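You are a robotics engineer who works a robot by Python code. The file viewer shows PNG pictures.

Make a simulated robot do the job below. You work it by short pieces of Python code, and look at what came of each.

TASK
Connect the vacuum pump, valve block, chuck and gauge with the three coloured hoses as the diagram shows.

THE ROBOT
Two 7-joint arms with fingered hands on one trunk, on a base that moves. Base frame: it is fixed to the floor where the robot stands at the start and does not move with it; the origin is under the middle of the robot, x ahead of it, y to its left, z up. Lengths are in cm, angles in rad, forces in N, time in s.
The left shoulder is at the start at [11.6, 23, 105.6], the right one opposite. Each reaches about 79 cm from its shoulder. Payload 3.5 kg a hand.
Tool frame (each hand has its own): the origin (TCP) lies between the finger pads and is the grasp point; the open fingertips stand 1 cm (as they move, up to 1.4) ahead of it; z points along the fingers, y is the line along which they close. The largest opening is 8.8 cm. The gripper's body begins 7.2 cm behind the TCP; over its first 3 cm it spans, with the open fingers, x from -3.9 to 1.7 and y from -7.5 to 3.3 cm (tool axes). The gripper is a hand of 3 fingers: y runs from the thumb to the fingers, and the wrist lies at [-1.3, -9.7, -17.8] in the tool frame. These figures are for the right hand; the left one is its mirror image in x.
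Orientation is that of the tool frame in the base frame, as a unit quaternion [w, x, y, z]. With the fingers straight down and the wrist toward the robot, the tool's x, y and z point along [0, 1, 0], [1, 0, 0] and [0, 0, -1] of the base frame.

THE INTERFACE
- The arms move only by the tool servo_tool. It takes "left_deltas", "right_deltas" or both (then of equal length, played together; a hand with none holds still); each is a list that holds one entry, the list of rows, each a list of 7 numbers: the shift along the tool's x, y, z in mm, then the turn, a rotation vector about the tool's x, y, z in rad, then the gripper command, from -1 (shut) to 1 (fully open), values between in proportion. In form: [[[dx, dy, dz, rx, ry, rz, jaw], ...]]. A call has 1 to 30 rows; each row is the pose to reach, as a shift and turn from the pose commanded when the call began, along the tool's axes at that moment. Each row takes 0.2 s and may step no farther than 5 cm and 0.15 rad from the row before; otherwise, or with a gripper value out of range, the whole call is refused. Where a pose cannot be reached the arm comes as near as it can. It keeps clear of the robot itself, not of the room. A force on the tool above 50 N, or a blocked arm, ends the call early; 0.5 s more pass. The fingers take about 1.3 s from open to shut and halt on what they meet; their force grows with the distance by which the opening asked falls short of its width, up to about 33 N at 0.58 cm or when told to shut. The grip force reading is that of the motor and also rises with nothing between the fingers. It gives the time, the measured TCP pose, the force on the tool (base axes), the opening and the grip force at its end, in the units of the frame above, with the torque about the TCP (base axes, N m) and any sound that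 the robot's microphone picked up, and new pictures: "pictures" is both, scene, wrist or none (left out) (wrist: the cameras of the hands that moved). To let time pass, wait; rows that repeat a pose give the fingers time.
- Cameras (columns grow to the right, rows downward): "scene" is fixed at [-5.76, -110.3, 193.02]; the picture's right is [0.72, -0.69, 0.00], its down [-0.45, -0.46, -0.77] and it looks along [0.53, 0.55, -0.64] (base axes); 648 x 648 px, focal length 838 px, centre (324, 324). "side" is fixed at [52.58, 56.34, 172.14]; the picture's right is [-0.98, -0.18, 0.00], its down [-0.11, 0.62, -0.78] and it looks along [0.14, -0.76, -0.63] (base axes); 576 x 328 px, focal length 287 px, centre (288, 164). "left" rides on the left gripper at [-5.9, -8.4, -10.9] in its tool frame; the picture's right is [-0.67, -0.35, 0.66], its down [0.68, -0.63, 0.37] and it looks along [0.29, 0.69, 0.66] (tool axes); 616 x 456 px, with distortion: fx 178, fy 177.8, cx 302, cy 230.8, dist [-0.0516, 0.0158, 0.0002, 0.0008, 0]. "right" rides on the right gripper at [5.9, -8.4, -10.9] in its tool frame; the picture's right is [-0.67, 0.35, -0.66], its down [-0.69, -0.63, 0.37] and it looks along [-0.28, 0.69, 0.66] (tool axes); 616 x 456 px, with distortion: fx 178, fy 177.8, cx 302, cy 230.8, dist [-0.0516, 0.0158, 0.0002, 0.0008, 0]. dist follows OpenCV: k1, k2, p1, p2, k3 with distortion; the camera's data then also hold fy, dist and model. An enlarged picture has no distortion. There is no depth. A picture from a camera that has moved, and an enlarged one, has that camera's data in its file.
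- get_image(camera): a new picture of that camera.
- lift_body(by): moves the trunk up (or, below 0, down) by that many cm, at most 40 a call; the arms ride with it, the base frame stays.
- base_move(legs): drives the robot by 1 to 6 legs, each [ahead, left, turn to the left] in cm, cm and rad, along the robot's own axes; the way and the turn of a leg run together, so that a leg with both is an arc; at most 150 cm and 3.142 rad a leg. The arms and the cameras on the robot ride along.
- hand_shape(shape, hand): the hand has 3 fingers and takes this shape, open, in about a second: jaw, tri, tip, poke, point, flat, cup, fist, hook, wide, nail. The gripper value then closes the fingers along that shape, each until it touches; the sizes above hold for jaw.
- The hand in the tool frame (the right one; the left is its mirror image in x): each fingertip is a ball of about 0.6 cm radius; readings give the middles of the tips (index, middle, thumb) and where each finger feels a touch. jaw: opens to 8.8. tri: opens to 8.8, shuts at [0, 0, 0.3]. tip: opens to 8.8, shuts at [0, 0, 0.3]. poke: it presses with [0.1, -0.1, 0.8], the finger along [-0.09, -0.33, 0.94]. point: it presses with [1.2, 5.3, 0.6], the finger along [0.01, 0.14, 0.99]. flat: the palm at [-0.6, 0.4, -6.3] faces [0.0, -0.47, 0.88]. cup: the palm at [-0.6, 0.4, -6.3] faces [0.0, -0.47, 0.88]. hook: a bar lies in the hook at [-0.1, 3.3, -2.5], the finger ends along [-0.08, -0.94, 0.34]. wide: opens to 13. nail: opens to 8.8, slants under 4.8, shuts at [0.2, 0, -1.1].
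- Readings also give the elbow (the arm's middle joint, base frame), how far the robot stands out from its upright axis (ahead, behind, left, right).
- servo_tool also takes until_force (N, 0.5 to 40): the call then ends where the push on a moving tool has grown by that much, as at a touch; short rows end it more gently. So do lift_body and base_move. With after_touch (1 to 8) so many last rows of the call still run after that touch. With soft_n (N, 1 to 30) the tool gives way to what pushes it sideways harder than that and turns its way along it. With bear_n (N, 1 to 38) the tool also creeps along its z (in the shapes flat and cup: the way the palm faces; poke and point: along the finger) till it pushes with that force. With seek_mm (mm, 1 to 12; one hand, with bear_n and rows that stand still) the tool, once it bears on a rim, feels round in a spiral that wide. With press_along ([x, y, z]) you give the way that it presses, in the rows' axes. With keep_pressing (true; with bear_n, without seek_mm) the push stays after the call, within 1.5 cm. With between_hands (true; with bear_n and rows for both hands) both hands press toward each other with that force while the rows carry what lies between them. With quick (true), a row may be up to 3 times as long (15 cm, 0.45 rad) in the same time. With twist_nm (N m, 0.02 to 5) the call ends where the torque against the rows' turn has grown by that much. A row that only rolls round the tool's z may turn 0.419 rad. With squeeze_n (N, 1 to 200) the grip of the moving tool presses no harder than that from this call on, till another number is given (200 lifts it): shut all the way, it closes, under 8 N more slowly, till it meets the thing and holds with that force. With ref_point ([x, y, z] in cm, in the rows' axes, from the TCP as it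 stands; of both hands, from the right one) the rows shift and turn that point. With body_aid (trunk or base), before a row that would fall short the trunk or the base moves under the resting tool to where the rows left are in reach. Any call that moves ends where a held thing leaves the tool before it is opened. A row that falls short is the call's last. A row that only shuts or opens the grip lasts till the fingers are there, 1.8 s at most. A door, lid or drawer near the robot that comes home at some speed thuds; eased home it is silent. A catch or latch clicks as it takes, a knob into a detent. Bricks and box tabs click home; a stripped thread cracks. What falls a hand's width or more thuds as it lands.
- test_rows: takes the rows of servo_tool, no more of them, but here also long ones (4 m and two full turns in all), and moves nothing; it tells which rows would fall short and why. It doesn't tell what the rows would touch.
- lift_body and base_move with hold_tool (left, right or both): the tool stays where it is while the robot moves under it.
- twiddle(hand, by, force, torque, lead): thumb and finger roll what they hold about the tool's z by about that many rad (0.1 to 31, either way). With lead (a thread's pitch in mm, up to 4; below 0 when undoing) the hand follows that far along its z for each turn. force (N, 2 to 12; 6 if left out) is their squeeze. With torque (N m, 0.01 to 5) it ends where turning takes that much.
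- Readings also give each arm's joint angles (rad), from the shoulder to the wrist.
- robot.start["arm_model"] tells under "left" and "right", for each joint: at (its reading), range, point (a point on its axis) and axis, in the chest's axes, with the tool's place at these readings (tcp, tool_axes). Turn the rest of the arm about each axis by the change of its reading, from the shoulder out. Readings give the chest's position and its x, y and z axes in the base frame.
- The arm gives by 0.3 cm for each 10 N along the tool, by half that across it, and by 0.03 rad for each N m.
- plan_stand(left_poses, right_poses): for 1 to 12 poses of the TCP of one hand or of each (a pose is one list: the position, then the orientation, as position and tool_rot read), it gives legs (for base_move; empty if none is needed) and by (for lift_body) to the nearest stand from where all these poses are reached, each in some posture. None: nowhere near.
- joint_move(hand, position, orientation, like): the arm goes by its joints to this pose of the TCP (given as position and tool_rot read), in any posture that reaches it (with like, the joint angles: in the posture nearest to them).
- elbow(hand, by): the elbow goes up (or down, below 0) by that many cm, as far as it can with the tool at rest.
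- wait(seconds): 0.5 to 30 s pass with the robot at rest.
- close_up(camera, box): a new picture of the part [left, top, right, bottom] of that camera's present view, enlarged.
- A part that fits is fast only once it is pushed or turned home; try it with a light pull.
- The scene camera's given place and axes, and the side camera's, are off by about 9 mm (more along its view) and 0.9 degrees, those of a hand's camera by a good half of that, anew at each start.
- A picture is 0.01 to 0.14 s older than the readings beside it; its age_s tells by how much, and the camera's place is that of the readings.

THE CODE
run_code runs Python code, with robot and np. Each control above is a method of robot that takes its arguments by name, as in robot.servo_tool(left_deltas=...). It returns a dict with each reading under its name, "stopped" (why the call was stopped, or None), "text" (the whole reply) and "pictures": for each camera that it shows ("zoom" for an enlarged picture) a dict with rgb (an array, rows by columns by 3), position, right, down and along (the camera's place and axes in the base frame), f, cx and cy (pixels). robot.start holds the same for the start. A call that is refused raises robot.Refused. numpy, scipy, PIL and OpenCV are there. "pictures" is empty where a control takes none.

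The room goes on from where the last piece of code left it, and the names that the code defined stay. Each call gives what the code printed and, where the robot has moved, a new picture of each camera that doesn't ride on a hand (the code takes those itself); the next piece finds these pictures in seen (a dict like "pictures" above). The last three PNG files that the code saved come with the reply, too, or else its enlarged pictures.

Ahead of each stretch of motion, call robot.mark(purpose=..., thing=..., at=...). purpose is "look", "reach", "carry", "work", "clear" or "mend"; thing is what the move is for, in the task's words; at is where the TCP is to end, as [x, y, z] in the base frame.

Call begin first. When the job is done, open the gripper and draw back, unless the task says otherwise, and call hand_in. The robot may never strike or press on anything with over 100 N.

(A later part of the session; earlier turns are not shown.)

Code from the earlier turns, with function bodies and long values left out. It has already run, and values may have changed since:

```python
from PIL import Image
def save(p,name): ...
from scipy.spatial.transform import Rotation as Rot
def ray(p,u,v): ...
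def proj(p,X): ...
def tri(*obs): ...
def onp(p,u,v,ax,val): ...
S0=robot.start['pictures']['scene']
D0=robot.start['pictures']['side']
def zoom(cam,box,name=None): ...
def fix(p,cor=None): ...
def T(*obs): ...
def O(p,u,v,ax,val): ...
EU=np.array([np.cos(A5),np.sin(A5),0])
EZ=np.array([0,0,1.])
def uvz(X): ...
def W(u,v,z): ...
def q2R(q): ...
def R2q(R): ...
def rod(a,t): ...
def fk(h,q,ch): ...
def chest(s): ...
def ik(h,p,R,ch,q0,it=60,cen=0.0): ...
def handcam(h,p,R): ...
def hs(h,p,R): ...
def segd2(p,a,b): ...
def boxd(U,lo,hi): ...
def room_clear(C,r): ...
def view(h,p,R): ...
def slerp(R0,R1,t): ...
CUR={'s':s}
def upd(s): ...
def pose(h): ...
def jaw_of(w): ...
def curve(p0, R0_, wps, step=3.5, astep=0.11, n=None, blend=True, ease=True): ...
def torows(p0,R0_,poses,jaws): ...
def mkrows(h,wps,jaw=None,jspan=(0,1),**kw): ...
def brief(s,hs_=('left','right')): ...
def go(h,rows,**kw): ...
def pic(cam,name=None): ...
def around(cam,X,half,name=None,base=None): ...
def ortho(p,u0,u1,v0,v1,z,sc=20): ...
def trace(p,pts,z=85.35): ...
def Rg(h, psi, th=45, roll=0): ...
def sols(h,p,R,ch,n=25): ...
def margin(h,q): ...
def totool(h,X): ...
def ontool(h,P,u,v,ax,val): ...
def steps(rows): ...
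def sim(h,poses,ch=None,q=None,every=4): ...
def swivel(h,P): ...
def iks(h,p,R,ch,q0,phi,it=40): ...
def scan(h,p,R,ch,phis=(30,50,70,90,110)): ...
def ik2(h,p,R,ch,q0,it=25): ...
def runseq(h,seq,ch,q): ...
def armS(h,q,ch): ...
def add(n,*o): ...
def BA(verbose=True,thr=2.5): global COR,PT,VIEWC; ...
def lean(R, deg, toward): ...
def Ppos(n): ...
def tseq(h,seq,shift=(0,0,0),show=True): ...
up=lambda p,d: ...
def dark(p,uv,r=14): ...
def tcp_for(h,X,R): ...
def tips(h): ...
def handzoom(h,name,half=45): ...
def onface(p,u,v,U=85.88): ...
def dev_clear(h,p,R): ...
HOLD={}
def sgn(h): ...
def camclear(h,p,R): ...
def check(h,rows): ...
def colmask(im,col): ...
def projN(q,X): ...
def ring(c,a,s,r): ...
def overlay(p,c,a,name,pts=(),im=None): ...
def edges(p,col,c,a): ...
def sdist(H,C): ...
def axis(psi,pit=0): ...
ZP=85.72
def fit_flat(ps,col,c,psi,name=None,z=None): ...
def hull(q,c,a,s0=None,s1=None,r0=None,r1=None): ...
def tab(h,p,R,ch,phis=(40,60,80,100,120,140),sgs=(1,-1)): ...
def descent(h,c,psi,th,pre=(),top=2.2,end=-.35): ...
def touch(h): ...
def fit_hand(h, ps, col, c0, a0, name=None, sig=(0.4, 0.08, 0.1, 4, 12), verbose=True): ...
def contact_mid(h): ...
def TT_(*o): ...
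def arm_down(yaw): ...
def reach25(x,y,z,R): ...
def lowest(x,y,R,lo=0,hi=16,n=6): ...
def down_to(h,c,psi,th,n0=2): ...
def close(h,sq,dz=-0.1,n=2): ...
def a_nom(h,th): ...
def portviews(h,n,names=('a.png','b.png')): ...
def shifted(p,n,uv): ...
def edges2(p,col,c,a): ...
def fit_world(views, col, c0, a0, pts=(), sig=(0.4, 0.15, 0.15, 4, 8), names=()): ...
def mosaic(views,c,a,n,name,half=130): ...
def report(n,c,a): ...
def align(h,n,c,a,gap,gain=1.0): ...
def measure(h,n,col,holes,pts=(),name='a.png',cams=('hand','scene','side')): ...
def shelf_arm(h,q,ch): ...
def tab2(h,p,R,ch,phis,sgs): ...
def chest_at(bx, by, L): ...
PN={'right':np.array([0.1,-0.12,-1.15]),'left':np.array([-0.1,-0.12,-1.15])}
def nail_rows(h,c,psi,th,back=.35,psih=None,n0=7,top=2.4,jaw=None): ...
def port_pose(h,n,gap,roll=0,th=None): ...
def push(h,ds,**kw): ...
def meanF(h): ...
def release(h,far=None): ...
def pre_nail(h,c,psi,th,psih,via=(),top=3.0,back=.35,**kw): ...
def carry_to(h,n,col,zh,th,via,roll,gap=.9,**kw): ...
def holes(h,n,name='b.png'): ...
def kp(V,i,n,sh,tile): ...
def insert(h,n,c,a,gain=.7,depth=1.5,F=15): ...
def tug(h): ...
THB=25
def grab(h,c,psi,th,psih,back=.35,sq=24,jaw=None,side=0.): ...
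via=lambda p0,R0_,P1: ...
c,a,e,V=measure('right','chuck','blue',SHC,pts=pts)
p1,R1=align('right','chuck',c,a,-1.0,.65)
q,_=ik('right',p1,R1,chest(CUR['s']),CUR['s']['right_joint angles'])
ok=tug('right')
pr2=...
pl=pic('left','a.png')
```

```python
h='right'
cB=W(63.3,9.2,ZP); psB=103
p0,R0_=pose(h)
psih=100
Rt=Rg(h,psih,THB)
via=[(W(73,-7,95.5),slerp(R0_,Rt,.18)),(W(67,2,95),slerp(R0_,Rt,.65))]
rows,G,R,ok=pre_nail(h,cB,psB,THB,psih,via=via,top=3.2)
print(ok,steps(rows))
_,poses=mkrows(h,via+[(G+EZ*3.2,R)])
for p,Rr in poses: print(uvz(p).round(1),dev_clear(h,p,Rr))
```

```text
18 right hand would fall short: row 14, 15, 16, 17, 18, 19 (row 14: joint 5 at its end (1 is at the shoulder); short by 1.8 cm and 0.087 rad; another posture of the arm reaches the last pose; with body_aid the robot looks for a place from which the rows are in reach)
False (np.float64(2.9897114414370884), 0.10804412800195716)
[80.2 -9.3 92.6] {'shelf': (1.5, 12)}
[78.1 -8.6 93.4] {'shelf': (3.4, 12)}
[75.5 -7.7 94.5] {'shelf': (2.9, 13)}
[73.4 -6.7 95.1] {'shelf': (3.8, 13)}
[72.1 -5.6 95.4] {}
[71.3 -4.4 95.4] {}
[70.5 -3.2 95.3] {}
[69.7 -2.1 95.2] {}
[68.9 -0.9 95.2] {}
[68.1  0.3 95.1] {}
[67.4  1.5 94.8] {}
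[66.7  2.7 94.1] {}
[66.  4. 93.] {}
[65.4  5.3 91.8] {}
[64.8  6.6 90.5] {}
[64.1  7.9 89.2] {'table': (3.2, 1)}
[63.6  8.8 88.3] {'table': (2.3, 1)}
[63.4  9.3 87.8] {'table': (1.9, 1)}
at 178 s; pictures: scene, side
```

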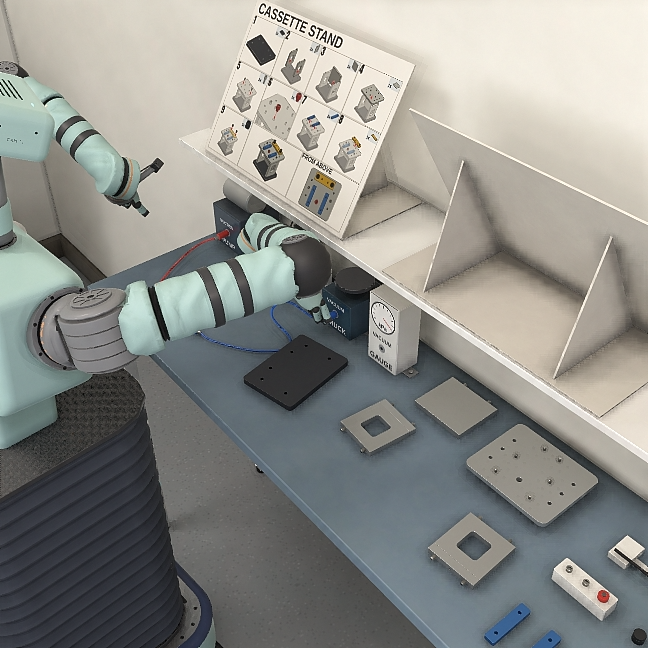

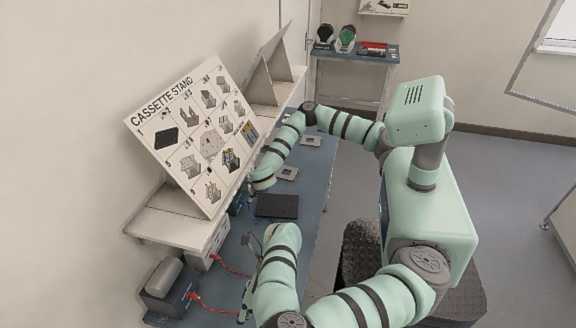

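```python
ch=chest(CUR['s'])
for h_ in ['right','left']:
  for psih in (80,90,100,110):
    R=Rg(h_,psih,THB); G=cB-R@PN[h_]
    print(h_,psih); tab2(h_,G,R,ch,(40,60,80,100,120),(1,-1) )
```

```text
right 80
      40:[2.1|2.4 1.9 -2.0|z92 c23.2] 60:[2.1|2.6 1.9 -1.7|z98 c22.1] 80:[2.1|2.8 1.9 -1.4|z105 c14.1] 100:[2.1|3.0 1.7 -1.0|z112 c8.8] 120:[2.1|-3.1 1.6 -0.6|z119 c8.6]
      40:[2.1|0.6 -1.9 2.4|z92 c23.3] 60:[2.1|0.7 -1.9 2.7|z98 c22.1] 80:[2.1|0.8 -1.9 2.9|z105 c14.1] 100:[2.1|0.9 -1.7 -3.1|z112 c8.8] 120:[2.1|0.9 -1.6 -2.9|z119 c8.6]
right 90
      40:[2.1|2.6 1.8 -2.1|z92 c22.1] 60:[2.1|2.8 1.7 -1.8|z98 c22.0] 80:[2.1|2.9 1.6 -1.4|z105 c14.5] 100:[2.1|3.0 1.5 -1.1|z112 c8.9] 120:[2.1|3.1 1.4 -0.7|z119 c8.3]
      40:[2.1|0.6 -1.8 2.1|z92 c22.2] 60:[2.1|0.7 -1.7 2.4|z98 c22.0] 80:[2.1|0.7 -1.6 2.7|z105 c14.5] 100:[2.1|0.8 -1.5 2.9|z112 c8.9] 120:[2.1|0.7 -1.4 -3.1|z118 c8.3]
right 100
      40:[2.1|2.8 1.6 -2.3|z92 c20.8] 60:[2.1|2.9 1.5 -1.9|z98 c20.8] 80:[2.1|3.0 1.4 -1.6|z105 c15.0] 100:[2.1|3.0 1.3 -1.2|z112 c9.2] 120:[2.1|3.1 1.2 -0.8|z118 c8.2]
      40:[2.1|0.6 -1.6 1.8|z92 c20.8] 60:[2.1|0.7 -1.5 2.1|z98 c20.8] 80:[2.1|0.7 -1.4 2.4|z105 c15.0] 100:[2.1|0.6 -1.3 2.7|z112 c9.2] 120:[2.1|0.6 -1.2 3.0|z118 c8.2]
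right 110
      40:[2.1|3.0 1.5 -2.4|z92 c19.3] 60:[2.1|3.1 1.3 -2.1|z98 c19.3] 80:[2.1|-3.1 1.2 -1.7|z105 c15.4] 100:[2.1|3.1 1.1 -1.3|z112 c9.6] 120:[2.1|3.1 1.0 -0.9|z118 c8.3]
      40:[2.1|0.7 -1.5 1.5|z92 c19.4] 60:[2.1|0.7 -1.3 1.8|z98 c19.3] 80:[2.1|0.7 -1.2 2.1|z105 c15.4] 100:[2.1|0.6 -1.1 2.4|z112 c9.6] 120:[2.1|0.5 -1.0 2.8|z118 c8.3]
left 80
      80:[1.2|-2.8 2.8 -0.0|z106 c10.4] 100:[1.2|-2.1 2.3 0.3|z111 c9.6] 120:[1.2|-1.7 2.0 0.4|z115 c8.7]
      80:[1.2|2.8 -2.8 -0.7|z106 c10.4] 100:[1.2|2.7 -2.3 -1.1|z111 c9.6] 120:[1.2|2.8 -2.0 -1.4|z115 c8.7]
left 90
      80:[1.1|-2.6 2.6 0.2|z106 c9.8] 100:[1.1|-2.0 2.3 0.5|z111 c9.0] 120:[1.1|-1.6 2.0 0.5|z115 c8.0]
      80:[1.1|2.8 -2.6 -0.7|z106 c9.8] 100:[1.1|2.8 -2.3 -1.1|z111 c9.0] 120:[1.1|2.9 -2.0 -1.3|z115 c8.0]
left 100
      80:[1.1|-2.4 2.5 0.4|z106 c9.4] 100:[1.1|-1.9 2.2 0.6|z111 c8.6] 120:[1.1|-1.5 1.9 0.6|z115 c7.5]
      80:[1.1|2.7 -2.5 -0.7|z106 c9.4] 100:[1.1|2.8 -2.2 -1.0|z111 c8.6] 120:[1.1|2.9 -1.9 -1.2|z115 c7.5]
left 110
      60:[1.1|-2.9 2.8 0.3|z102 c9.7] 80:[1.1|-2.2 2.4 0.7|z106 c9.1] 100:[1.1|-1.8 2.1 0.8|z111 c8.3] 120:[1.1|-1.4 1.9 0.8|z115 c7.0]
      60:[1.1|2.8 -2.8 -0.3|z102 c9.7] 80:[1.1|2.7 -2.4 -0.7|z106 c9.1] 100:[1.1|2.8 -2.1 -1.0|z111 c8.3] 120:[1.1|3.0 -1.9 -1.2|z115 c7.0]
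at 178 s; pictures: none, as the robot has not moved
```

```python
am=robot.start['arm_model']['right']
print([ (j['range']) for j in am['joints']] if isinstance(am,dict) and 'joints' in am else am)
h='right'
for by in (0,8,15,22):
  for bx in (26.4,):
    ch=(chest(CUR['s'])[0]+np.array([bx-26.36,by,0]),chest(CUR['s'])[1])
    print('base',bx,by)
    for psih in (80,90,100):
        R=Rg(h,psih,THB); G=cB-R@PN[h]; print(' grasp',psih); tab2(h,G,R,ch,(60,80,100,120),(1,))
    P1=port_pose(h,'two',0,10,THB); print(' port'); tab2(h,*P1,ch,(60,80,100,120),(1,))
```

```text
{'at': [2.72708, 1.23691, -1.24302, 1.83417, -2.08462, 2.35916, -2.76687], 'range': [[-1.15192, 2.96706], [-0.40143, 2.56563], [-2.56563, 2.56563], [0.03491, 2.51327], [-2.86234, 2.86234], [-2.86234, 2.86234], [-3.00197, 3.00197]], 'point': [[3.58, -17.31, 0.03], [4.36, -22.92, 3.68], [6.49, -28.43, 10.52], [11.49, -39.03, 28.28], [11.68, -31.8, 34.58], [10.68, -14.07, 42.49], [15.11, -14.06, 39.23]], 'axis': [[-0.0011, -0.9554, 0.2954], [0.9168, -0.119, -0.3812], [0.2356, -0.6097, 0.7569], [-0.9718, -0.1397, 0.19], [-0.0516, 0.9121, 0.4067], [0.2143, 0.8063, -0.5513], [0.8055, 0.001, -0.5926]], 'slides': [False, False, False, False, False, False, False], 'tcp': [25.06, -12.78, 28.23], 'tool_axes': [[-0.0008, 1.0, 0.0006], [0.958, 0.0006, 0.2866], [0.2866, 0.0008, -0.9581]], 'P': array([[  3.58, -17.31,   0.03],
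       [  4.36, -22.92,   3.68],
       [  6.49, -28.43,  10.52],
       [ 11.49, -39.03,  28.28],
       [ 11.68, -31.8 ,  34.58],
       [ 10.68, -14.07,  42.49],
       [ 15.11, -14.06,  39.23]]), 'A': array([[-0.  , -0.96,  0.3 ],
       [ 0.92, -0.12, -0.38],
       [ 0.24, -0.61,  0.76],
       [-0.97, -0.14,  0.19],
       [-0.05,  0.91,  0.41],
       [ 0.21,  0.81, -0.55],
       [ 0.81,  0.  , -0.59]]), 'R': array([[-0.  ,  0.96,  0.29],
       [ 1.  ,  0.  ,  0.  ],
       [ 0.  ,  0.29, -0.96]]), 'lo': array([-1.15, -0.4 , -2.57,  0.03, -2.86, -2.86, -3.  ]), 'hi': array([2.97, 2.57, 2.57, 2.51, 2.86, 2.86, 3.  ])}
base 26.4 0
 grasp 80
      60:[2.1|2.6 1.9 -1.7|z98 c22.1] 80:[2.1|2.8 1.9 -1.4|z105 c14.1] 100:[2.1|3.0 1.7 -1.0|z112 c8.7] 120:[2.1|-3.1 1.6 -0.6|z119 c8.6]
 grasp 90
      60:[2.1|2.8 1.7 -1.8|z98 c22.0] 80:[2.1|2.9 1.6 -1.4|z105 c14.4] 100:[2.1|3.0 1.5 -1.1|z112 c8.9] 120:[2.1|3.1 1.4 -0.7|z119 c8.3]
 grasp 100
      60:[2.1|2.9 1.5 -1.9|z98 c20.8] 80:[2.1|3.0 1.4 -1.6|z105 c14.9] 100:[2.1|3.0 1.3 -1.2|z112 c9.2] 120:[2.1|3.1 1.2 -0.8|z118 c8.2]
 port
      60:[1.1|2.6 2.4 -1.3|z105 c4.6] 80:[1.1|3.1 2.3 -1.0|z109 c4.4] 100:[1.1|-2.7 2.0 -0.7|z114 c3.5] 120:[1.1|-2.3 1.8 -0.5|z118 c2.8]
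base 26.4 8
 grasp 80
      60:[2.3|2.7 1.8 -1.8|z97 c23.2] 80:[2.3|2.8 1.7 -1.4|z104 c17.4] 100:[2.3|2.9 1.7 -1.1|z112 c11.0] 120:[2.2|3.0 1.6 -0.7|z118 c9.0]
 grasp 90
      60:[2.3|2.8 1.6 -1.9|z97 c22.1] 80:[2.3|2.9 1.5 -1.5|z104 c18.5] 100:[2.3|2.9 1.4 -1.2|z112 c12.0] 120:[2.3|2.9 1.4 -0.8|z118 c9.5]
 grasp 100
      60:[2.2|3.0 1.4 -2.1|z97 c20.8] 80:[2.2|3.0 1.3 -1.7|z104 c19.6] 100:[2.2|3.0 1.2 -1.3|z112 c13.0] 120:[2.2|2.9 1.1 -0.9|z118 c10.1]
 port
      60:[1.4|2.6 2.5 -1.4|z103 c4.6] 80:[1.4|3.1 2.3 -1.0|z109 c4.5] 100:[1.4|-2.8 2.0 -0.7|z114 c3.5] 120:[1.4|-2.4 1.7 -0.5|z119 c2.4]
base 26.4 15
 grasp 80
      60:[2.3|2.8 1.6 -1.9|z97 c23.2] 80:[2.4|2.8 1.6 -1.5|z104 c23.0] 100:[2.4|2.8 1.5 -1.2|z111 c16.1] 120:[2.3|2.8 1.5 -0.8|z118 c12.0]
 grasp 90
      60:[2.3|3.0 1.4 -2.1|z97 c22.2] 80:[2.3|3.0 1.3 -1.7|z104 c22.1] 100:[2.3|2.9 1.3 -1.3|z111 c17.8] 120:[2.3|2.8 1.2 -0.9|z118 c13.4]
 grasp 100
      60:[2.3|-3.1 1.3 -2.3|z97 c20.8] 80:[2.3|-3.1 1.1 -1.9|z104 c20.8] 100:[2.3|3.0 1.0 -1.4|z111 c19.1] 120:[2.3|2.9 1.0 -1.0|z118 c14.6]
 port
      60:[1.5|2.6 2.5 -1.5|z102 c4.6] 80:[1.5|3.0 2.2 -1.1|z108 c4.5] 100:[1.5|-2.8 1.9 -0.8|z114 c3.6] 120:[1.5|-2.4 1.6 -0.5|z120 c2.4]
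base 26.4 22
 grasp 80
      60:[2.4|3.0 1.4 -2.1|z97 c23.2] 80:[2.4|3.0 1.3 -1.7|z104 c23.2] 100:[2.4|2.9 1.2 -1.3|z111 c22.9] 120:[2.4|2.8 1.2 -0.9|z117 c18.6]
 grasp 90
      60:[2.3|-3.1 1.2 -2.3|z97 c22.1] 80:[2.3|-3.1 1.1 -1.9|z104 c22.1] 100:[2.3|3.0 1.0 -1.4|z111 c22.1] 120:[2.3|2.8 1.0 -1.0|z118 c19.9]
 grasp 100
      60:[2.3|-2.8 1.2 -2.6|z97 c20.8] 80:[2.3|-2.8 0.9 -2.1|z104 c20.8] 100:[2.3|-3.0 0.8 -1.7|z111 c20.8] 120:[2.3|2.9 0.7 -1.1|z118 c19.8]
 port
      60:[1.6|2.6 2.4 -1.5|z102 c4.6] 80:[1.6|3.1 2.1 -1.1|z108 c4.6] 100:[1.6|-2.8 1.9 -0.8|z114 c3.8] 120:[1.6|-2.5 1.6 -0.5|z120 c2.7]
at 178 s; pictures: none, as the robot has not moved
```

```python
ch=chest(CUR['s'])
print(HOLD, PN)
for roll in (0,-10,-20,10):
    P1=port_pose('left','two',0,roll,THB); print('left port roll',roll,dev_clear('left',*port_pose('left','two',-.87,roll,THB))); tab2('left',*P1,ch,(60,80,100,120),(-1,))
for ps_ in (100,75,50,25):
    R=Rg('left',ps_,THB); G=W(63+(100-ps_)*.15,9-(100-ps_)*.05,91); print('left mid',ps_); tab2('left',G,R,ch,(60,80,100,120),(-1,))
for pos in [(68,-30,100),(66,-36,100)]:
  for psi,roll in [(0,10),(0,25),(30,20)]:
    print('right park',pos,psi,roll); tab2('right',W(*pos),Rg('right',psi,THB,roll),ch,(60,80,100,120),(1,))
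print(uvz(pose('left')[0]), (Rot.from_matrix(Rg('left',0,THB).T@pose('left')[1])).as_rotvec(), (Rot.from_matrix(Rg('right',0,THB).T@pose('right')[1])).as_rotvec())
```

```text
{'right': (array([ 0.09, -0.12, -1.03]), array([ 0.9 , -0.01,  0.43])), 'left': (array([-0.18, -0.02, -1.  ]), array([-0.91,  0.01,  0.41]))} {'right': array([ 0.1 , -0.12, -1.15]), 'left': array([-0.1 , -0.12, -1.15])}
left port roll 0 {'chuck': (3.9, 13), 'valves': (0.1, 1), 'knobs': (1.8, 1), 'table': (2.5, 1)}
      60:[0.7|1.1 -2.3 -2.9|z107 c5.7] 80:[0.7|1.4 -2.2 -2.8|z110 c5.5] 100:[0.7|1.7 -2.0 -2.8|z112 c5.1] 120:[0.7|1.9 -1.9 -2.9|z114 c4.7]
left port roll -10 {'valves': (0.1, 1), 'knobs': (1.8, 1), 'table': (2.3, 1)}
      60:[0.9|1.2 -2.2 -2.8|z107 c4.3] 80:[0.9|1.5 -2.1 -2.8|z110 c4.2] 100:[0.9|1.7 -1.9 -2.8|z113 c3.7] 120:[0.9|1.9 -1.7 -2.8|z117 c3.2]
left port roll -20 {'valves': (0.1, 1), 'knobs': (1.8, 1), 'shelf': (3.5, 12), 'table': (2.1, 1)}
      60:[1.0|1.3 -2.1 -2.8|z106 c3.4] 80:[1.0|1.5 -1.9 -2.8|z110 c3.3] 100:[1.0|1.7 -1.7 -2.8|z114 c2.8] 120:[1.0|1.9 -1.5 -2.8|z118 c2.2]
left port roll 10 {'chuck': (2.1, 13), 'valves': (0.1, 1), 'knobs': (1.8, 1), 'table': (2.3, 0)}
      
left mid 100
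      80:[1.2|3.0 -2.7 -0.5|z109 c3.7] 100:[1.2|2.9 -2.3 -0.9|z115 c3.4] 120:[1.2|3.0 -2.0 -1.1|z119 c2.7]
left mid 75
      100:[1.0|3.0 -2.6 -1.0|z114 c3.5] 120:[1.0|3.0 -2.3 -1.3|z118 c3.0]
left mid 50
      100:[1.0|2.8 -2.8 -1.3|z114 c4.3] 120:[1.0|2.8 -2.4 -1.6|z118 c4.0]
left mid 25
      100:[1.1|2.4 -2.6 -1.8|z114 c5.3] 120:[1.1|2.4 -2.3 -2.0|z118 c5.1]
right park (68, -30, 100) 0 10
      80:[2.4|2.9 2.7 -1.5|z112 c12.4] 100:[2.5|-2.8 2.1 -0.9|z122 c12.4] 120:[2.4|-2.6 1.7 -0.5|z131 c12.4]
right park (68, -30, 100) 0 25
      60:[2.4|2.9 2.7 -1.8|z104 c12.5] 80:[2.4|-2.8 2.2 -1.2|z113 c12.5] 100:[2.4|-2.5 1.7 -0.8|z122 c12.5] 120:[2.4|-2.3 1.3 -0.5|z132 c12.5]
right park (68, -30, 100) 30 20
      60:[2.4|-3.0 2.3 -2.0|z104 c13.2] 80:[2.4|-2.6 1.8 -1.6|z113 c13.2] 100:[2.3|-2.4 1.4 -1.3|z122 c13.2] 120:[2.3|-2.2 1.1 -1.1|z130 c13.2]
right park (66, -36, 100) 0 10
      80:[2.4|3.1 2.4 -1.5|z112 c14.4] 100:[2.4|-2.8 2.0 -1.0|z121 c14.4] 120:[2.4|-2.6 1.5 -0.7|z131 c14.4]
right park (66, -36, 100) 0 25
      60:[2.4|3.1 2.5 -1.8|z104 c14.5] 80:[2.3|-2.7 2.0 -1.3|z113 c14.5] 100:[2.3|-2.4 1.6 -1.0|z122 c14.5] 120:[2.4|-2.2 1.2 -0.7|z131 c14.5]
right park (66, -36, 100) 30 20
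      60:[2.3|-2.8 2.1 -2.1|z104 c15.2] 80:[2.3|-2.5 1.7 -1.8|z113 c15.2] 100:[2.3|-2.3 1.3 -1.5|z122 c15.2] 120:[2.4|-2.1 0.9 -1.3|z130 c15.2]
[ 66.87  32.88 101.19] [-0.06 -0.02 -0.13] [ 0.23 -0.06  0.1 ]
at 178 s; pictures: none, as the robot has not moved
```

```python
h='right'
c0,A0=chest(CUR['s'])
for bx,by in [(18,0),(12,0),(18,-5),(12,8),(6,0)]:
    ch=(c0+np.array([bx-26.36,by,0]),A0)
    print('base',bx,by)
    for psih in (80,100):
        R=Rg(h,psih,THB); G=cB-R@PN[h]; print(' grasp',psih,end=''); tab2(h,G,R,ch,(80,100,120,135),(1,))
ch=(c0,A0)
for th in (15,25):
  for roll in (0,8,15):
    for psih in (80,100):
        R=Rg(h,psih,th,roll); G=cB-R@PN[h]; print(' th',th,'roll',roll,'grasp',psih,end=''); tab2(h,G,R,ch,(80,100,120,135),(1,))
```

```text
base 18 0
 grasp 80      80:[1.8|3.0 1.6 -1.4|z105 c21.3] 100:[1.8|-3.1 1.4 -1.1|z112 c17.1] 120:[1.8|-3.0 1.3 -0.8|z118 c16.4] 135:[1.8|-2.9 1.1 -0.5|z122 c17.7]
 grasp 100      80:[1.8|-3.0 1.2 -1.7|z105 c20.8] 100:[1.8|-3.0 1.0 -1.3|z112 c17.6] 120:[1.8|-3.0 0.9 -0.9|z118 c16.3] 135:[1.8|-3.1 0.8 -0.6|z122 c16.7]
base 12 0
 grasp 80      80:[1.6|-3.1 1.4 -1.5|z105 c23.2] 100:[1.6|-3.0 1.2 -1.2|z112 c22.6] 120:[1.6|-2.9 1.1 -0.9|z118 c21.7] 135:[1.6|-2.8 0.9 -0.6|z121 c21.7]
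 grasp 100      80:[1.6|-2.9 1.0 -1.8|z105 c20.8] 100:[1.6|-2.8 0.9 -1.5|z112 c20.6] 120:[1.6|-2.8 0.7 -1.0|z117 c20.0] 135:[1.6|-2.9 0.6 -0.7|z121 c19.7]
base 18 -5
 grasp 80      80:[1.7|3.0 1.6 -1.4|z105 c20.4] 100:[1.7|-3.1 1.4 -1.1|z112 c16.8] 120:[1.7|-2.9 1.3 -0.8|z118 c16.7] 135:[1.7|-2.8 1.1 -0.5|z122 c18.2]
 grasp 100      80:[1.7|-3.0 1.2 -1.6|z105 c20.5] 100:[1.7|-3.0 1.1 -1.3|z112 c16.6] 120:[1.7|-2.9 0.9 -0.9|z118 c16.1] 135:[1.7|-2.9 0.8 -0.6|z122 c16.8]
base 12 8
 grasp 80      80:[1.8|-3.1 1.3 -1.6|z105 c23.2] 100:[1.8|-3.0 1.2 -1.2|z112 c23.0] 120:[1.8|-3.0 1.0 -0.9|z118 c22.2] 135:[1.8|-3.0 0.9 -0.6|z122 c21.8]
 grasp 100      80:[1.7|-2.8 1.0 -1.9|z105 c20.8] 100:[1.7|-2.8 0.8 -1.5|z112 c20.8] 120:[1.7|-2.9 0.6 -1.1|z118 c20.2] 135:[1.7|-3.1 0.5 -0.6|z122 c19.8]
base 6 0
 grasp 80      80:[1.4|-3.0 1.2 -1.6|z106 c23.3] 100:[1.4|-2.8 1.0 -1.3|z111 c23.2] 120:[1.4|-2.7 0.9 -1.0|z116 c23.2] 135:[1.3|-2.6 0.7 -0.8|z119 c23.0]
 grasp 100      80:[1.3|-2.6 0.9 -2.0|z106 c20.8] 100:[1.3|-2.5 0.7 -1.7|z111 c20.8] 120:[1.3|-2.5 0.5 -1.3|z116 c20.8] 135:[1.3|-2.6 0.4 -0.9|z119 c20.7]
 th 15 roll 0 grasp 80      80:[2.0|2.9 2.0 -1.6|z105 c13.3] 100:[2.0|3.1 1.8 -1.2|z113 c8.6] 120:[2.0|-2.9 1.6 -0.8|z119 c9.2] 135:[2.0|-2.8 1.4 -0.6|z124 c12.3]
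 th 15 roll 0 grasp 100      80:[2.1|3.0 1.6 -1.7|z105 c13.8] 100:[2.1|-3.1 1.5 -1.4|z113 c8.6] 120:[2.1|-3.0 1.3 -1.0|z119 c8.6] 135:[2.1|-3.0 1.2 -0.7|z124 c11.2]
 th 15 roll 8 grasp 80      80:[2.0|3.1 1.9 -1.5|z106 c12.8] 100:[2.0|-3.0 1.6 -1.2|z113 c8.3] 120:[2.0|-2.8 1.4 -0.8|z120 c9.2] 135:[2.0|-2.6 1.2 -0.6|z125 c12.0]
 th 15 roll 8 grasp 100      80:[2.0|-3.1 1.6 -1.8|z106 c13.2] 100:[2.0|-2.9 1.4 -1.4|z113 c8.4] 120:[2.0|-2.8 1.1 -1.1|z120 c8.9] 135:[2.0|-2.8 1.0 -0.8|z125 c11.0]
 th 15 roll 15 grasp 80      80:[2.0|-3.0 1.8 -1.5|z106 c12.5] 100:[2.0|-2.8 1.5 -1.2|z114 c8.2] 120:[2.0|-2.6 1.2 -0.9|z121 c9.2] 135:[2.0|-2.5 1.0 -0.6|z125 c11.5]
 th 15 roll 15 grasp 100      80:[2.0|-2.9 1.5 -1.8|z106 c12.8] 100:[2.0|-2.7 1.3 -1.5|z114 c8.4] 120:[2.0|-2.6 1.0 -1.2|z121 c8.9] 135:[2.0|-2.5 0.8 -0.9|z125 c10.6]
 th 25 roll 0 grasp 80      80:[2.1|2.8 1.9 -1.4|z105 c14.1] 100:[2.1|3.0 1.7 -1.0|z112 c8.8] 120:[2.1|-3.1 1.6 -0.6|z119 c8.6] 135:[2.1|-3.0 1.4 -0.4|z123 c11.4]
 th 25 roll 0 grasp 100      80:[2.1|3.0 1.4 -1.6|z105 c14.9] 100:[2.1|3.0 1.3 -1.2|z112 c9.2] 120:[2.1|3.1 1.2 -0.8|z118 c8.2] 135:[2.1|3.1 1.1 -0.5|z123 c10.2]
 th 25 roll 8 grasp 80      80:[2.1|3.0 1.7 -1.3|z105 c13.7] 100:[2.1|-3.1 1.5 -1.0|z113 c8.6] 120:[2.1|-3.0 1.3 -0.6|z119 c8.6] 135:[2.1|-2.9 1.2 -0.3|z124 c11.3]
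 th 25 roll 8 grasp 100      80:[2.1|-3.1 1.4 -1.6|z105 c14.4] 100:[2.1|-3.0 1.2 -1.2|z113 c9.0] 120:[2.1|-3.0 1.0 -0.8|z119 c8.5] 135:[2.0|-3.0 0.9 -0.5|z124 c10.3]
 th 25 roll 15 grasp 80      80:[2.0|-3.1 1.6 -1.3|z106 c13.4] 100:[2.0|-2.9 1.4 -1.0|z113 c8.5] 120:[2.0|-2.8 1.2 -0.6|z120 c8.7] 135:[2.0|-2.8 1.0 -0.3|z124 c11.0]
 th 25 roll 15 grasp 100      80:[2.0|-2.9 1.3 -1.7|z106 c13.9] 100:[2.0|-2.8 1.1 -1.3|z113 c8.9] 120:[2.0|-2.8 0.9 -0.9|z120 c8.7] 135:[2.0|-2.8 0.7 -0.6|z124 c10.0]
at 178 s; pictures: none, as the robot has not moved
```

```python
h='right'
for bx,by,L in [(26.4,0,22),(26.4,0,31),(20,0,25),(26.4,0,2)]:
    ch=chest_at(bx,by,L)
    print('base',bx,by,L)
    for psih in (80,100):
        R=Rg(h,psih,22); G=cB-R@PN[h]; print(' grasp',psih,end=''); tab2(h,G,R,ch,(80,100,120,135),(1,))
    P1=port_pose(h,'two',0,10,22); print(' port',end=''); tab2(h,*P1,ch,(80,100,120,135),(1,))
ch=chest(CUR['s'])
print('left, j6>0')
for psih in (100,60,30,0):
    R=Rg('left',psih,THB); G=cB-R@PN['left']; tab2('left',G,R,ch,(80,100,120),(1,))
tab2('left',*port_pose('left','two',0,0,THB),ch,(80,100,120),(1,))
tab2('left',*port_pose('left','two',0,-10,THB),ch,(80,100,120),(1,))
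print('right j6<0')
for psih in (100,60,30,0):
    R=Rg('right',psih,THB); G=cB-R@PN['right']; tab2('right',G,R,ch,(60,80,100,120),(-1,))
for roll in (0,10,20): tab2('right',*port_pose('right','two',0,roll,THB),ch,(60,80,100,120),(-1,))
```

```text
base 26.4 0 22
 grasp 80      80:[1.8|2.8 1.6 -1.3|z110 c16.3] 100:[1.7|3.0 1.5 -1.0|z116 c12.9] 120:[1.7|3.1 1.4 -0.6|z121 c12.8] 135:[1.7|-3.0 1.3 -0.4|z124 c14.5]
 grasp 100      80:[1.8|3.0 1.2 -1.5|z110 c17.0] 100:[1.8|3.0 1.1 -1.1|z116 c12.9] 120:[1.8|3.0 1.1 -0.8|z121 c12.2] 135:[1.8|3.0 1.0 -0.5|z124 c13.1]
 port      80:[0.5|-3.0 1.8 -0.9|z115 c3.9] 100:[0.5|-2.6 1.7 -0.8|z117 c3.6] 120:[0.5|-2.2 1.5 -0.7|z118 c3.3] 135:[0.5|-2.0 1.4 -0.6|z119 c3.2]
base 26.4 0 31
 grasp 80      80:[1.4|2.8 1.3 -1.1|z115 c19.4] 100:[1.4|2.9 1.3 -0.8|z119 c16.9] 120:[1.4|3.1 1.2 -0.5|z123 c16.5] 135:[1.4|-3.1 1.1 -0.3|z126 c17.1]
 grasp 100      80:[1.4|2.9 0.9 -1.3|z115 c19.2] 100:[1.4|2.9 0.9 -1.0|z119 c16.5] 120:[1.4|2.9 0.9 -0.6|z123 c15.3] 135:[1.4|2.9 0.9 -0.4|z126 c15.4]
 port      
base 20 0 25
 grasp 80      80:[1.4|3.0 1.3 -1.3|z112 c22.4] 100:[1.4|3.1 1.2 -1.0|z117 c20.2] 120:[1.4|-3.1 1.1 -0.7|z121 c19.3] 135:[1.4|-3.0 1.0 -0.5|z124 c19.5]
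 grasp 100      80:[1.5|3.1 0.9 -1.6|z112 c20.5] 100:[1.5|3.1 0.8 -1.2|z117 c19.5] 120:[1.4|3.1 0.8 -0.8|z121 c18.1] 135:[1.4|3.1 0.7 -0.5|z124 c17.9]
 port      
base 26.4 0 2
 grasp 80      80:[2.4|2.8 2.4 -1.7|z98 c13.9] 100:[2.4|-3.1 2.1 -1.2|z107 c5.9] 120:[2.4|-2.8 1.7 -0.8|z116 c4.9] 135:[2.4|-2.7 1.5 -0.5|z121 c9.1]
 grasp 100      80:[2.4|3.1 1.9 -1.7|z98 c14.3] 100:[2.4|-3.0 1.7 -1.3|z107 c6.1] 120:[2.4|-2.9 1.4 -0.9|z116 c4.6] 135:[2.4|-2.9 1.2 -0.7|z121 c8.4]
 port      100:[1.5|-2.8 2.4 -0.9|z109 c4.1] 120:[1.5|-2.3 2.0 -0.6|z115 c2.6] 135:[1.5|-2.0 1.8 -0.5|z118 c2.2]
left, j6>0
      80:[1.1|-2.4 2.5 0.4|z106 c9.4] 100:[1.1|-1.9 2.2 0.6|z111 c8.6] 120:[1.1|-1.5 1.9 0.6|z115 c7.5]
      100:[1.3|-2.4 2.4 0.1|z111 c11.4] 120:[1.3|-1.9 2.1 0.2|z116 c10.3]
      100:[1.5|-2.7 2.5 -0.2|z112 c12.9] 120:[1.5|-2.2 2.1 0.1|z117 c12.3]
      100:[1.8|-3.0 2.5 -0.5|z112 c12.6] 120:[1.8|-2.5 2.0 -0.1|z118 c12.4]
      80:[0.7|3.0 2.2 -1.2|z110 c5.5] 100:[0.7|-2.8 2.0 -1.1|z112 c5.1] 120:[0.7|-2.4 1.9 -0.9|z114 c4.7]
      80:[0.9|-3.1 2.1 -1.1|z110 c4.2] 100:[0.9|-2.7 1.9 -0.9|z113 c3.7] 120:[0.9|-2.3 1.7 -0.7|z117 c3.1]
right j6<0
      60:[2.1|0.7 -1.5 2.1|z98 c20.8] 80:[2.1|0.7 -1.4 2.4|z105 c15.0] 100:[2.1|0.6 -1.3 2.7|z112 c9.2] 120:[2.1|0.6 -1.2 3.0|z118 c8.2]
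      60:[2.0|1.0 -2.4 -3.0|z98 c21.3] 80:[2.0|1.2 -2.3 -2.8|z105 c13.8] 100:[2.0|1.3 -2.0 -2.6|z112 c9.1] 120:[2.0|1.3 -1.8 -2.5|z119 c9.7]
      80:[1.7|1.9 -2.8 -1.9|z105 c14.2] 100:[1.7|1.8 -2.3 -2.1|z112 c10.6] 120:[1.7|1.8 -1.9 -2.2|z118 c11.5]
      100:[1.4|2.2 -2.5 -1.7|z112 c12.2] 120:[1.4|2.2 -2.1 -1.9|z117 c12.9]
      60:[0.9|1.3 -2.6 -2.6|z105 c6.0] 80:[0.9|1.6 -2.4 -2.5|z109 c5.6] 100:[0.9|1.8 -2.2 -2.5|z113 c4.9] 120:[0.9|2.0 -2.0 -2.6|z116 c4.3]
      60:[1.1|1.4 -2.4 -2.6|z105 c4.6] 80:[1.1|1.6 -2.2 -2.5|z109 c4.4] 100:[1.1|1.7 -2.0 -2.5|z114 c3.6] 120:[1.1|1.9 -1.8 -2.6|z118 c2.8]
      60:[1.2|1.4 -2.3 -2.6|z105 c3.6] 80:[1.2|1.5 -2.1 -2.6|z109 c3.5] 100:[1.2|1.7 -1.8 -2.6|z114 c2.7] 120:[1.2|1.8 -1.5 -2.6|z119 c1.8]
at 178 s; pictures: none, as the robot has not moved
```

```python
def trial(h,wps,step=7,astep=.22):
    p0,R0_=pose(h); poses,xs=curve(p0,R0_,wps,step=step,astep=astep,blend=False,ease=False,n=None)
    if len(poses)>30: poses,xs=curve(p0,R0_,wps,step=step,astep=astep,blend=False,ease=False,n=30)
    return len(poses),check(h,torows(p0,R0_,poses,[0]*len(poses)))[:170]
h='right'; p0,R0_=pose(h)
for th,roll,psih in [(20,0,85),(20,6,85),(20,10,85),(16,5,85),(16,10,90),(25,12,85),(20,8,100)]:
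    R=Rg(h,psih,th,roll); G=cB-R@PN[h]
    print(th,roll,psih,trial(h,[(W(73,-7,95.5),Rg(h,15,th,18)),(W(67,2,94),Rg(h,60,th,20)),(G+EZ*3,R),(G,R)]))
h='left'; p0,R0_=pose(h)
for th,r1,psih in [(25,0,100),(25,-12,100),(25,12,100),(22,-12,90)]:
    R=Rg(h,psih,th); G=cB-R@PN[h]
    print('left',th,r1,psih,trial(h,[(W(64,22,97),Rg(h,50,th,r1)),(G+EZ*3,R),(G,R),(G+EZ*3,R),(W(65,8,90),Rg(h,50,th,r1)),(W(73,5,90),Rg(h,10,th,r1/2)),port_pose(h,'two',-.87,-5,th)]))
```

```text
20 0 85 (8, 'every row is in reach')
20 6 85 (8, 'every row is in reach')
20 10 85 (8, 'every row is in reach')
16 5 85 (8, 'every row is in reach')
16 10 90 (8, 'every row is in reach')
25 12 85 (8, 'every row is in reach')
20 8 100 (9, 'every row is in reach')
left 25 0 100 (18, 'left hand would fall short: row 6, 7, 8, 9, 10, 11, 12, 13, 14, 15, 16, 17, 18 (row 6: the arm would meet the other arm; short by 0.3 cm and 0.017 rad; the last pose is i')
left 25 -12 100 (18, 'left hand would fall short: row 7, 8, 9, 10, 11, 12, 13, 14, 15, 16, 17, 18 (row 7: the arm would meet the other arm; short by 2.4 cm and 0.14 rad; the last pose is in re')
left 25 12 100 (18, 'left hand would fall short: row 4, 5, 6, 7, 8, 9, 10, 11, 12, 13, 14, 15, 16, 17, 18 (row 4: joint 5 at its end (1 is at the shoulder); short by 0.8 cm and 0.052 rad; the')
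left 22 -12 90 (16, 'left hand would fall short: row 6, 7, 8, 9, 10, 11, 12, 13, 14, 15, 16 (row 6: the arm would meet the other arm; short by 1.0 cm and 0.052 rad; the last pose is in reach ')
at 178 s; pictures: scene, side
```

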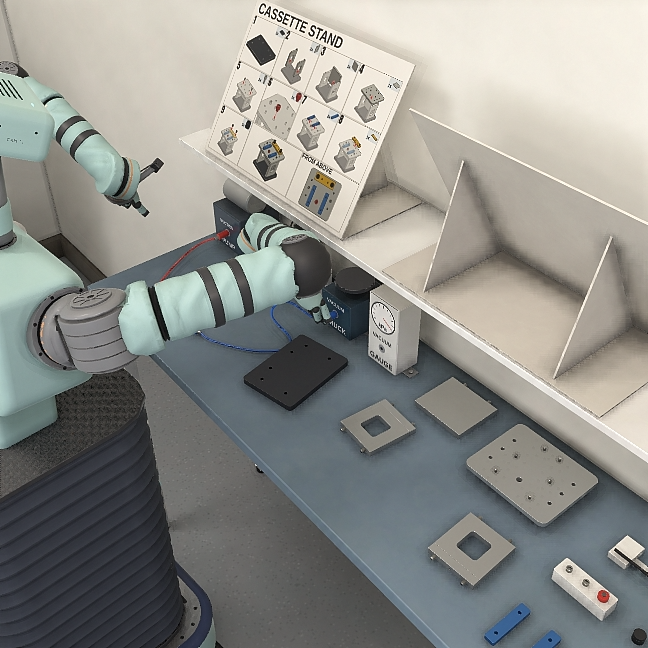

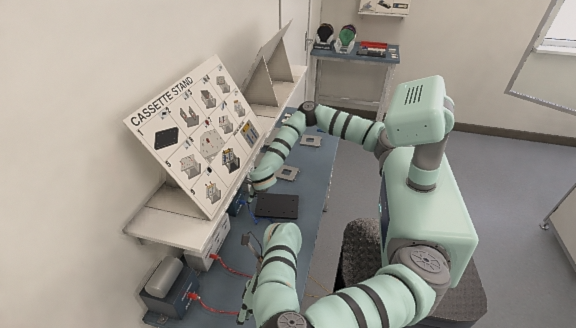

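```python
h='right'; p0,R0_=pose(h)
for th,roll,psih in [(22,0,85),(22,4,90),(22,4,95),(21,3,92),(20,0,92),(20,3,97),(20,0,100)]:
    R=Rg(h,psih,th,roll); G=cB-R@PN[h]
    HOLD[h]=(np.array([.09,-.12,-1.03]),a_nom(h,th))
    P1=port_pose(h,'two',-.87,14,th)
    print(th,roll,psih,trial(h,[(W(73,-7,95.5),Rg(h,15,th,18)),(W(67,2,94),Rg(h,60,th,20)),(G+EZ*3,R),(G-EZ*.4,R),(G+EZ*3,R),(W(66,7,91),Rg(h,55,th,20)),(W(74,4,90),Rg(h,10,th,20)),P1],step=5,astep=.15))
for th in (20,22,25):
    HOLD[h]=(np.array([.09,-.12,-1.03]),a_nom(h,th)); P1=port_pose(h,'two',-.87,14,th); print(th,dev_clear(h,*P1)); tab2(h,*P1,chest(CUR['s']),(100,120),(1,))
```

```text
22 0 85 (24, "right hand would fall short: row 11, 12 (row 11: the arm would meet the robot's body; short by 0.6 cm and 0.035 rad; another posture of the arm reaches the last pose; wit")
22 4 90 (25, 'right hand would fall short: row 12 (row 12: joint 5 at its end (1 is at the shoulder); short by 3.4 cm and 0.052 rad; another posture of the arm reaches the last pose; w')
22 4 95 (26, 'right hand would fall short: row 12, 13 (row 12: joint 5 at its end (1 is at the shoulder); short by 2.2 cm and 0.105 rad; another posture of the arm reaches the last pos')
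21 3 92 (25, 'right hand would fall short: row 12 (row 12: joint 5 at its end (1 is at the shoulder); short by 3.5 cm and 0.052 rad; another posture of the arm reaches the last pose; w')
20 0 92 (26, 'right hand would fall short: row 12, 13 (row 12: joint 5 at its end (1 is at the shoulder); short by 1.9 cm and 0.087 rad; another posture of the arm reaches the last pos')
20 3 97 (26, 'right hand would fall short: row 12, 13 (row 12: joint 5 at its end (1 is at the shoulder); short by 1.7 cm and 0.087 rad; another posture of the arm reaches the last pos')
20 0 100 (27, 'right hand would fall short: row 12, 13, 14 (row 12: joint 5 at its end (1 is at the shoulder); short by 1.9 cm and 0.122 rad; another posture of the arm reaches the last')
20 {'chuck': (3.2, 8), 'valves': (0.1, 0), 'knobs': (1.8, 0), 'shelf': (3.5, 12), 'table': (2.2, 1)}
      100:[1.1|-2.6 1.9 -0.8|z114 c2.0] 120:[1.1|-2.2 1.7 -0.7|z118 c1.1]
22 {'chuck': (3.3, 8), 'valves': (0.1, 0), 'knobs': (1.8, 0), 'shelf': (3.8, 12), 'table': (2.2, 1)}
      100:[1.1|-2.6 1.9 -0.8|z114 c2.3] 120:[1.1|-2.2 1.7 -0.6|z118 c1.4]
25 {'chuck': (3.6, 8), 'valves': (0.0, 0), 'knobs': (1.7, 0), 'table': (2.2, 1)}
      100:[1.1|-2.7 1.9 -0.7|z114 c2.8] 120:[1.1|-2.3 1.7 -0.5|z118 c1.9]
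at 178 s; pictures: scene, side
```

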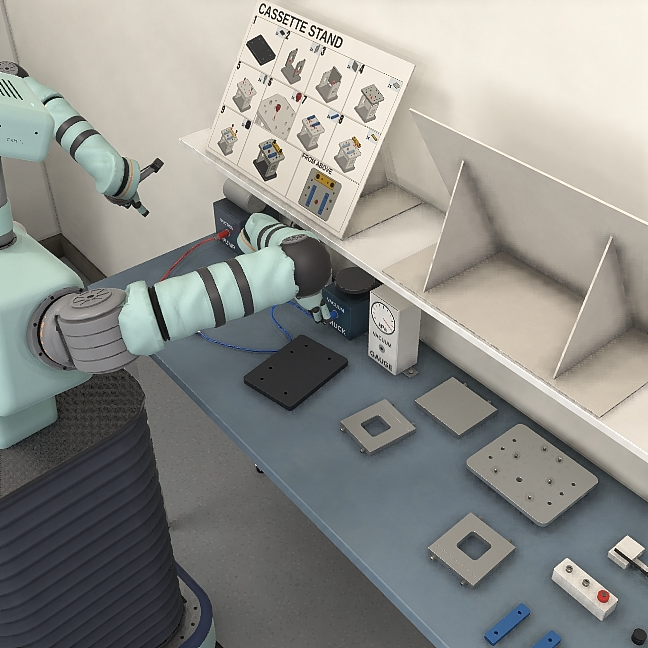

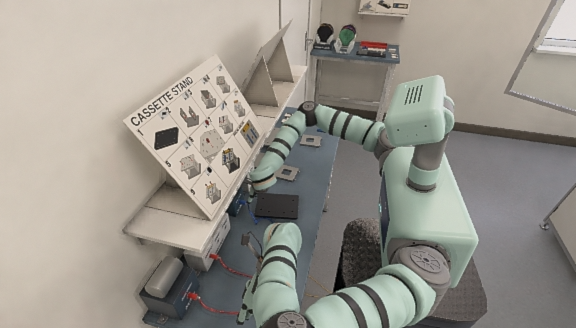

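```python
h='right'
robot.mark(purpose='reach',thing='second plug of the blue hose',at=[float(x) for x in cB])
s=upd(robot.base_move(legs=[[-18,0,0]])); brief(s,('right','left')); print(s['robot x, y, heading'])
ps=pic('scene'); pd=pic('side'); pr2=pic('right'); pl=pic('left')
Image.fromarray(np.hstack([ortho(ps,52,90,-15,30,85.6,14),ortho(pd,52,90,-15,30,85.6,14)])).save('a.png')
```

```text
t 179.7 stopped None
right [62.18, -16.38, 92.1] uvz [ 63.37 -10.9   92.1 ] F [0.8, 0.5, -0.2] T [0.0, 0.02, -0.01] open 3.28 grip 0.0 q [1.665, 0.796, -1.703, 1.714, -2.468, 1.819, -0.567] el [42.43, -34.23, 121.77]
left [51.42, 27.03, 101.23] uvz [ 48.87  31.41 101.23] F [-0.4, -0.1, -0.2] T [-0.03, 0.01, 0.02] open 3.24 grip 0.1 q [1.838, 1.187, -1.777, 2.325, 2.033, -2.271, -2.185] el [36.88, 42.19, 128.54]
[8.41, 0.12, -0.006]
at 180 s; pictures: scene, side, a.png
```

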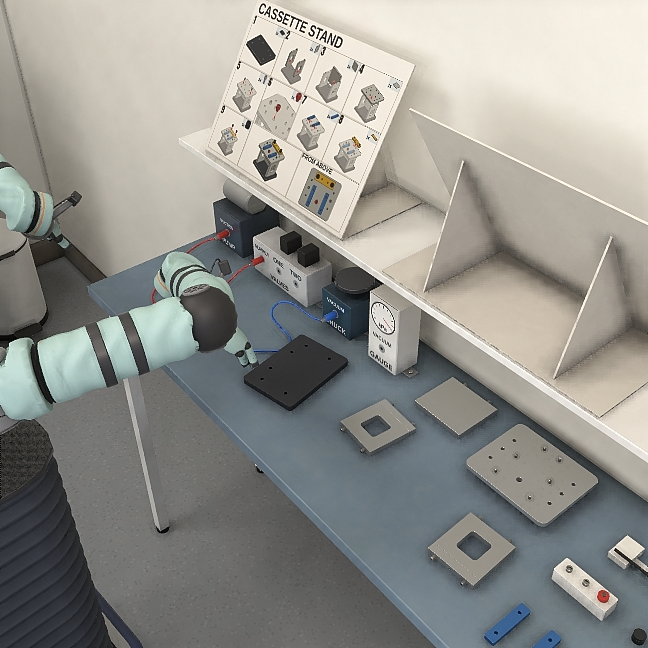

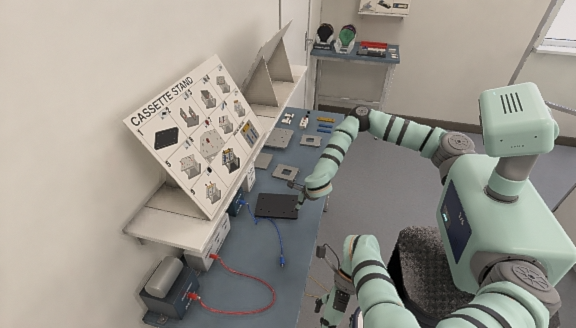

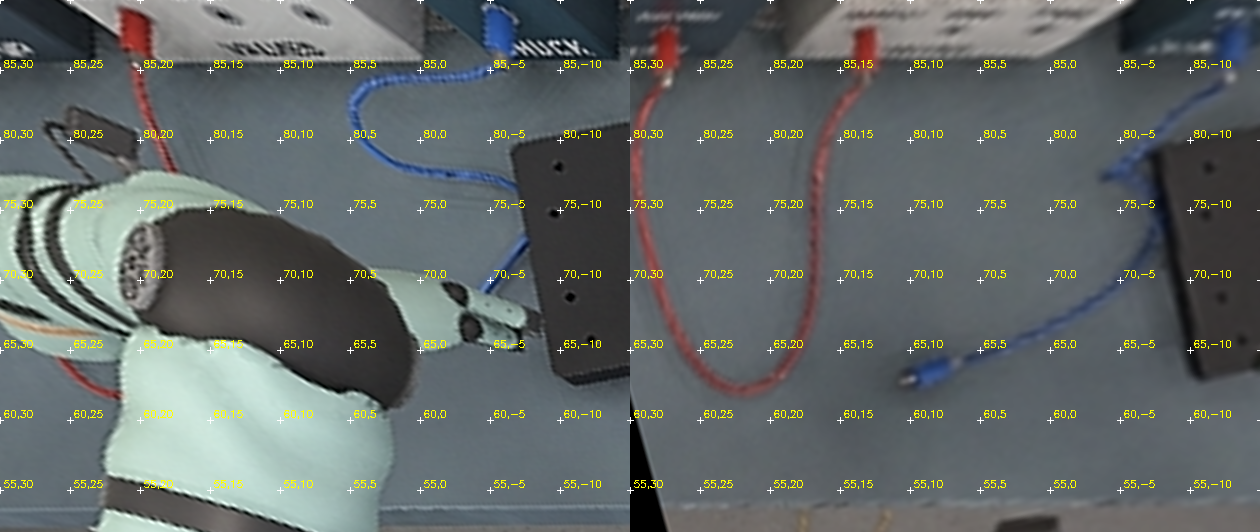

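```python
h='right'
zd=around('side',W(63.4,8.5,ZP),27)
cB,psB=fit_flat([zd],'blue',W(63.4,8.5,ZP),108,'a.png')
p0,R0_=pose(h); psih=min(psB,108)
via=[(W(63.5,-2,93),Rg(h,50,THB,18))]
rows,G,R,ok=pre_nail(h,cB,psB,THB,psih,via=via,top=3.2)
print(ok,steps(rows))
if ok:
    robot.mark(purpose='reach',thing='second plug of the blue hose',at=[float(x) for x in G])
    s=go(h,rows)
    z=around(h,cB,45); cB,psB=fit_flat([z],'blue',cB,psB,'b.png')
```

```text
fit blue [63.3   8.67 85.72] psi 111.9 med res 0.74
20 every row is in reach
True (np.float64(1.1897126519123735), 0.10522321111081126)
t 184.1 stopped None
right [64.0, 3.19, 88.0] uvz [63.48  8.76 88.  ] F [-0.5, -0.5, -0.7] T [0.02, 0.03, 0.0] open 3.09 grip 0.0 q [1.557, 0.616, -1.723, 1.501, -2.409, 0.567, -1.642] el [44.4, -30.19, 117.07]
    right joints allow a turn about the tool's z of: [1.92, -1.571]
fit blue [63.28  8.59 85.72] psi 110.7 med res 0.7
at 184 s; pictures: scene, side, a.png, b.png
```

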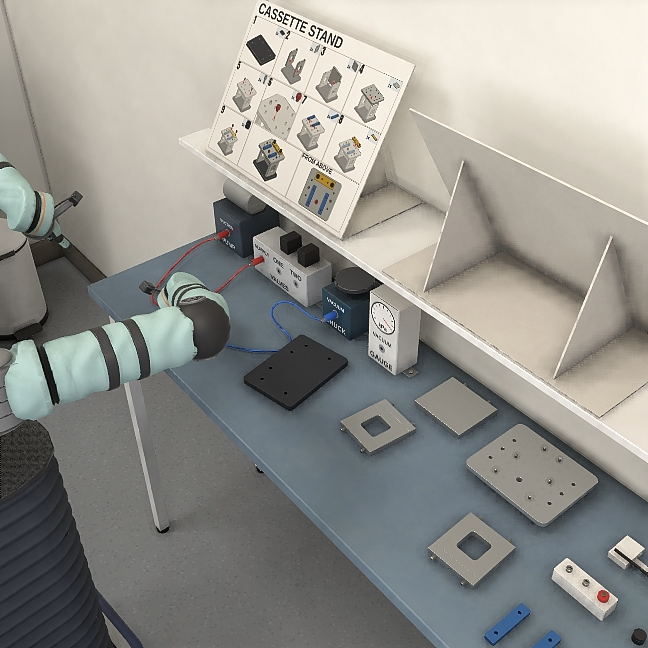

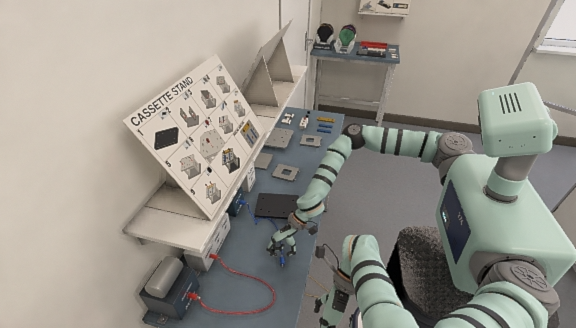

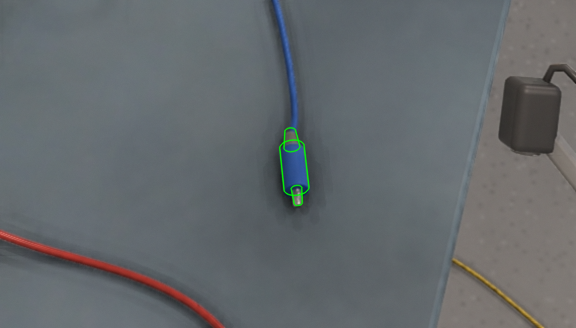

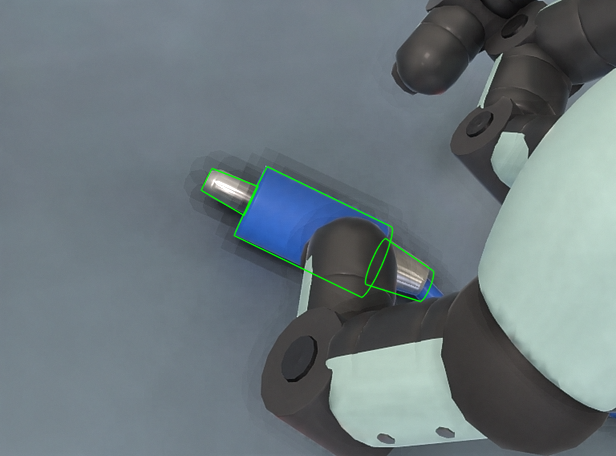

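```python
h='right'
ok=grab(h,cB,psB,THB,psB,back=.3); print(ok)
z=around(h,cB,45,'a.png')
print(CUR['s']['right_opening'],CUR['s'].get('right_touch'))
```

```text
t 186.9 stopped stopped in row 10 (right hand): the force on the tool changed by as much as was asked; the commanded pose now lies on the row's line, as far along as the tool got
right [63.83, 3.08, 84.67] uvz [63.32  8.63 84.67] F [-0.5, 1.2, 0.1] T [-0.02, -0.01, 0.0] open 3.01 grip 0.0 q [1.492, 0.576, -1.733, 1.431, -2.431, 0.496, -1.672] el [43.92, -29.63, 114.49]
    right_touch: [-, [-0.92, 0.32, -1.96], -]
    right joints allow a turn about the tool's z of: [1.745, -1.396]
    stopped in row 10 (right hand): the force on the tool changed by as much as was asked; the commanded pose now lies on the row's line, as far along as the tool got
[[65.4   9.02 85.76]
 [61.51  7.56 85.78]] mid off [ 0.07 -0.02  0.05]
t 189.0 stopped None
right [63.68, 3.24, 84.64] uvz [63.16  8.78 84.64] F [-0.3, -0.5, -0.6] T [-0.03, 0.0, 0.01] open 0.87 grip 23.6 q [1.489, 0.578, -1.731, 1.435, -2.438, 0.497, -1.669] el [44.09, -29.62, 114.7]
    left_mean force: [0.09, -0.19, -0.05]
    right_mean force: [0.01, -0.1, 0.13]
    right_touch: [[0.26, 0.62, -1.18], -, [0.16, -0.85, -1.26]]
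    right joints allow a turn about the tool's z of: [1.745, -1.396]
[[0.29, 0.78, -1.12], [-0.71, -0.33, -4.48], [0.17, -1.1, -1.28]] [[63.95  8.86 85.78]
 [62.25  8.03 85.87]]
True
0.87 [[0.26, 0.62, -1.18], None, [0.16, -0.85, -1.26]]
at 189 s; pictures: scene, side, a.png
```

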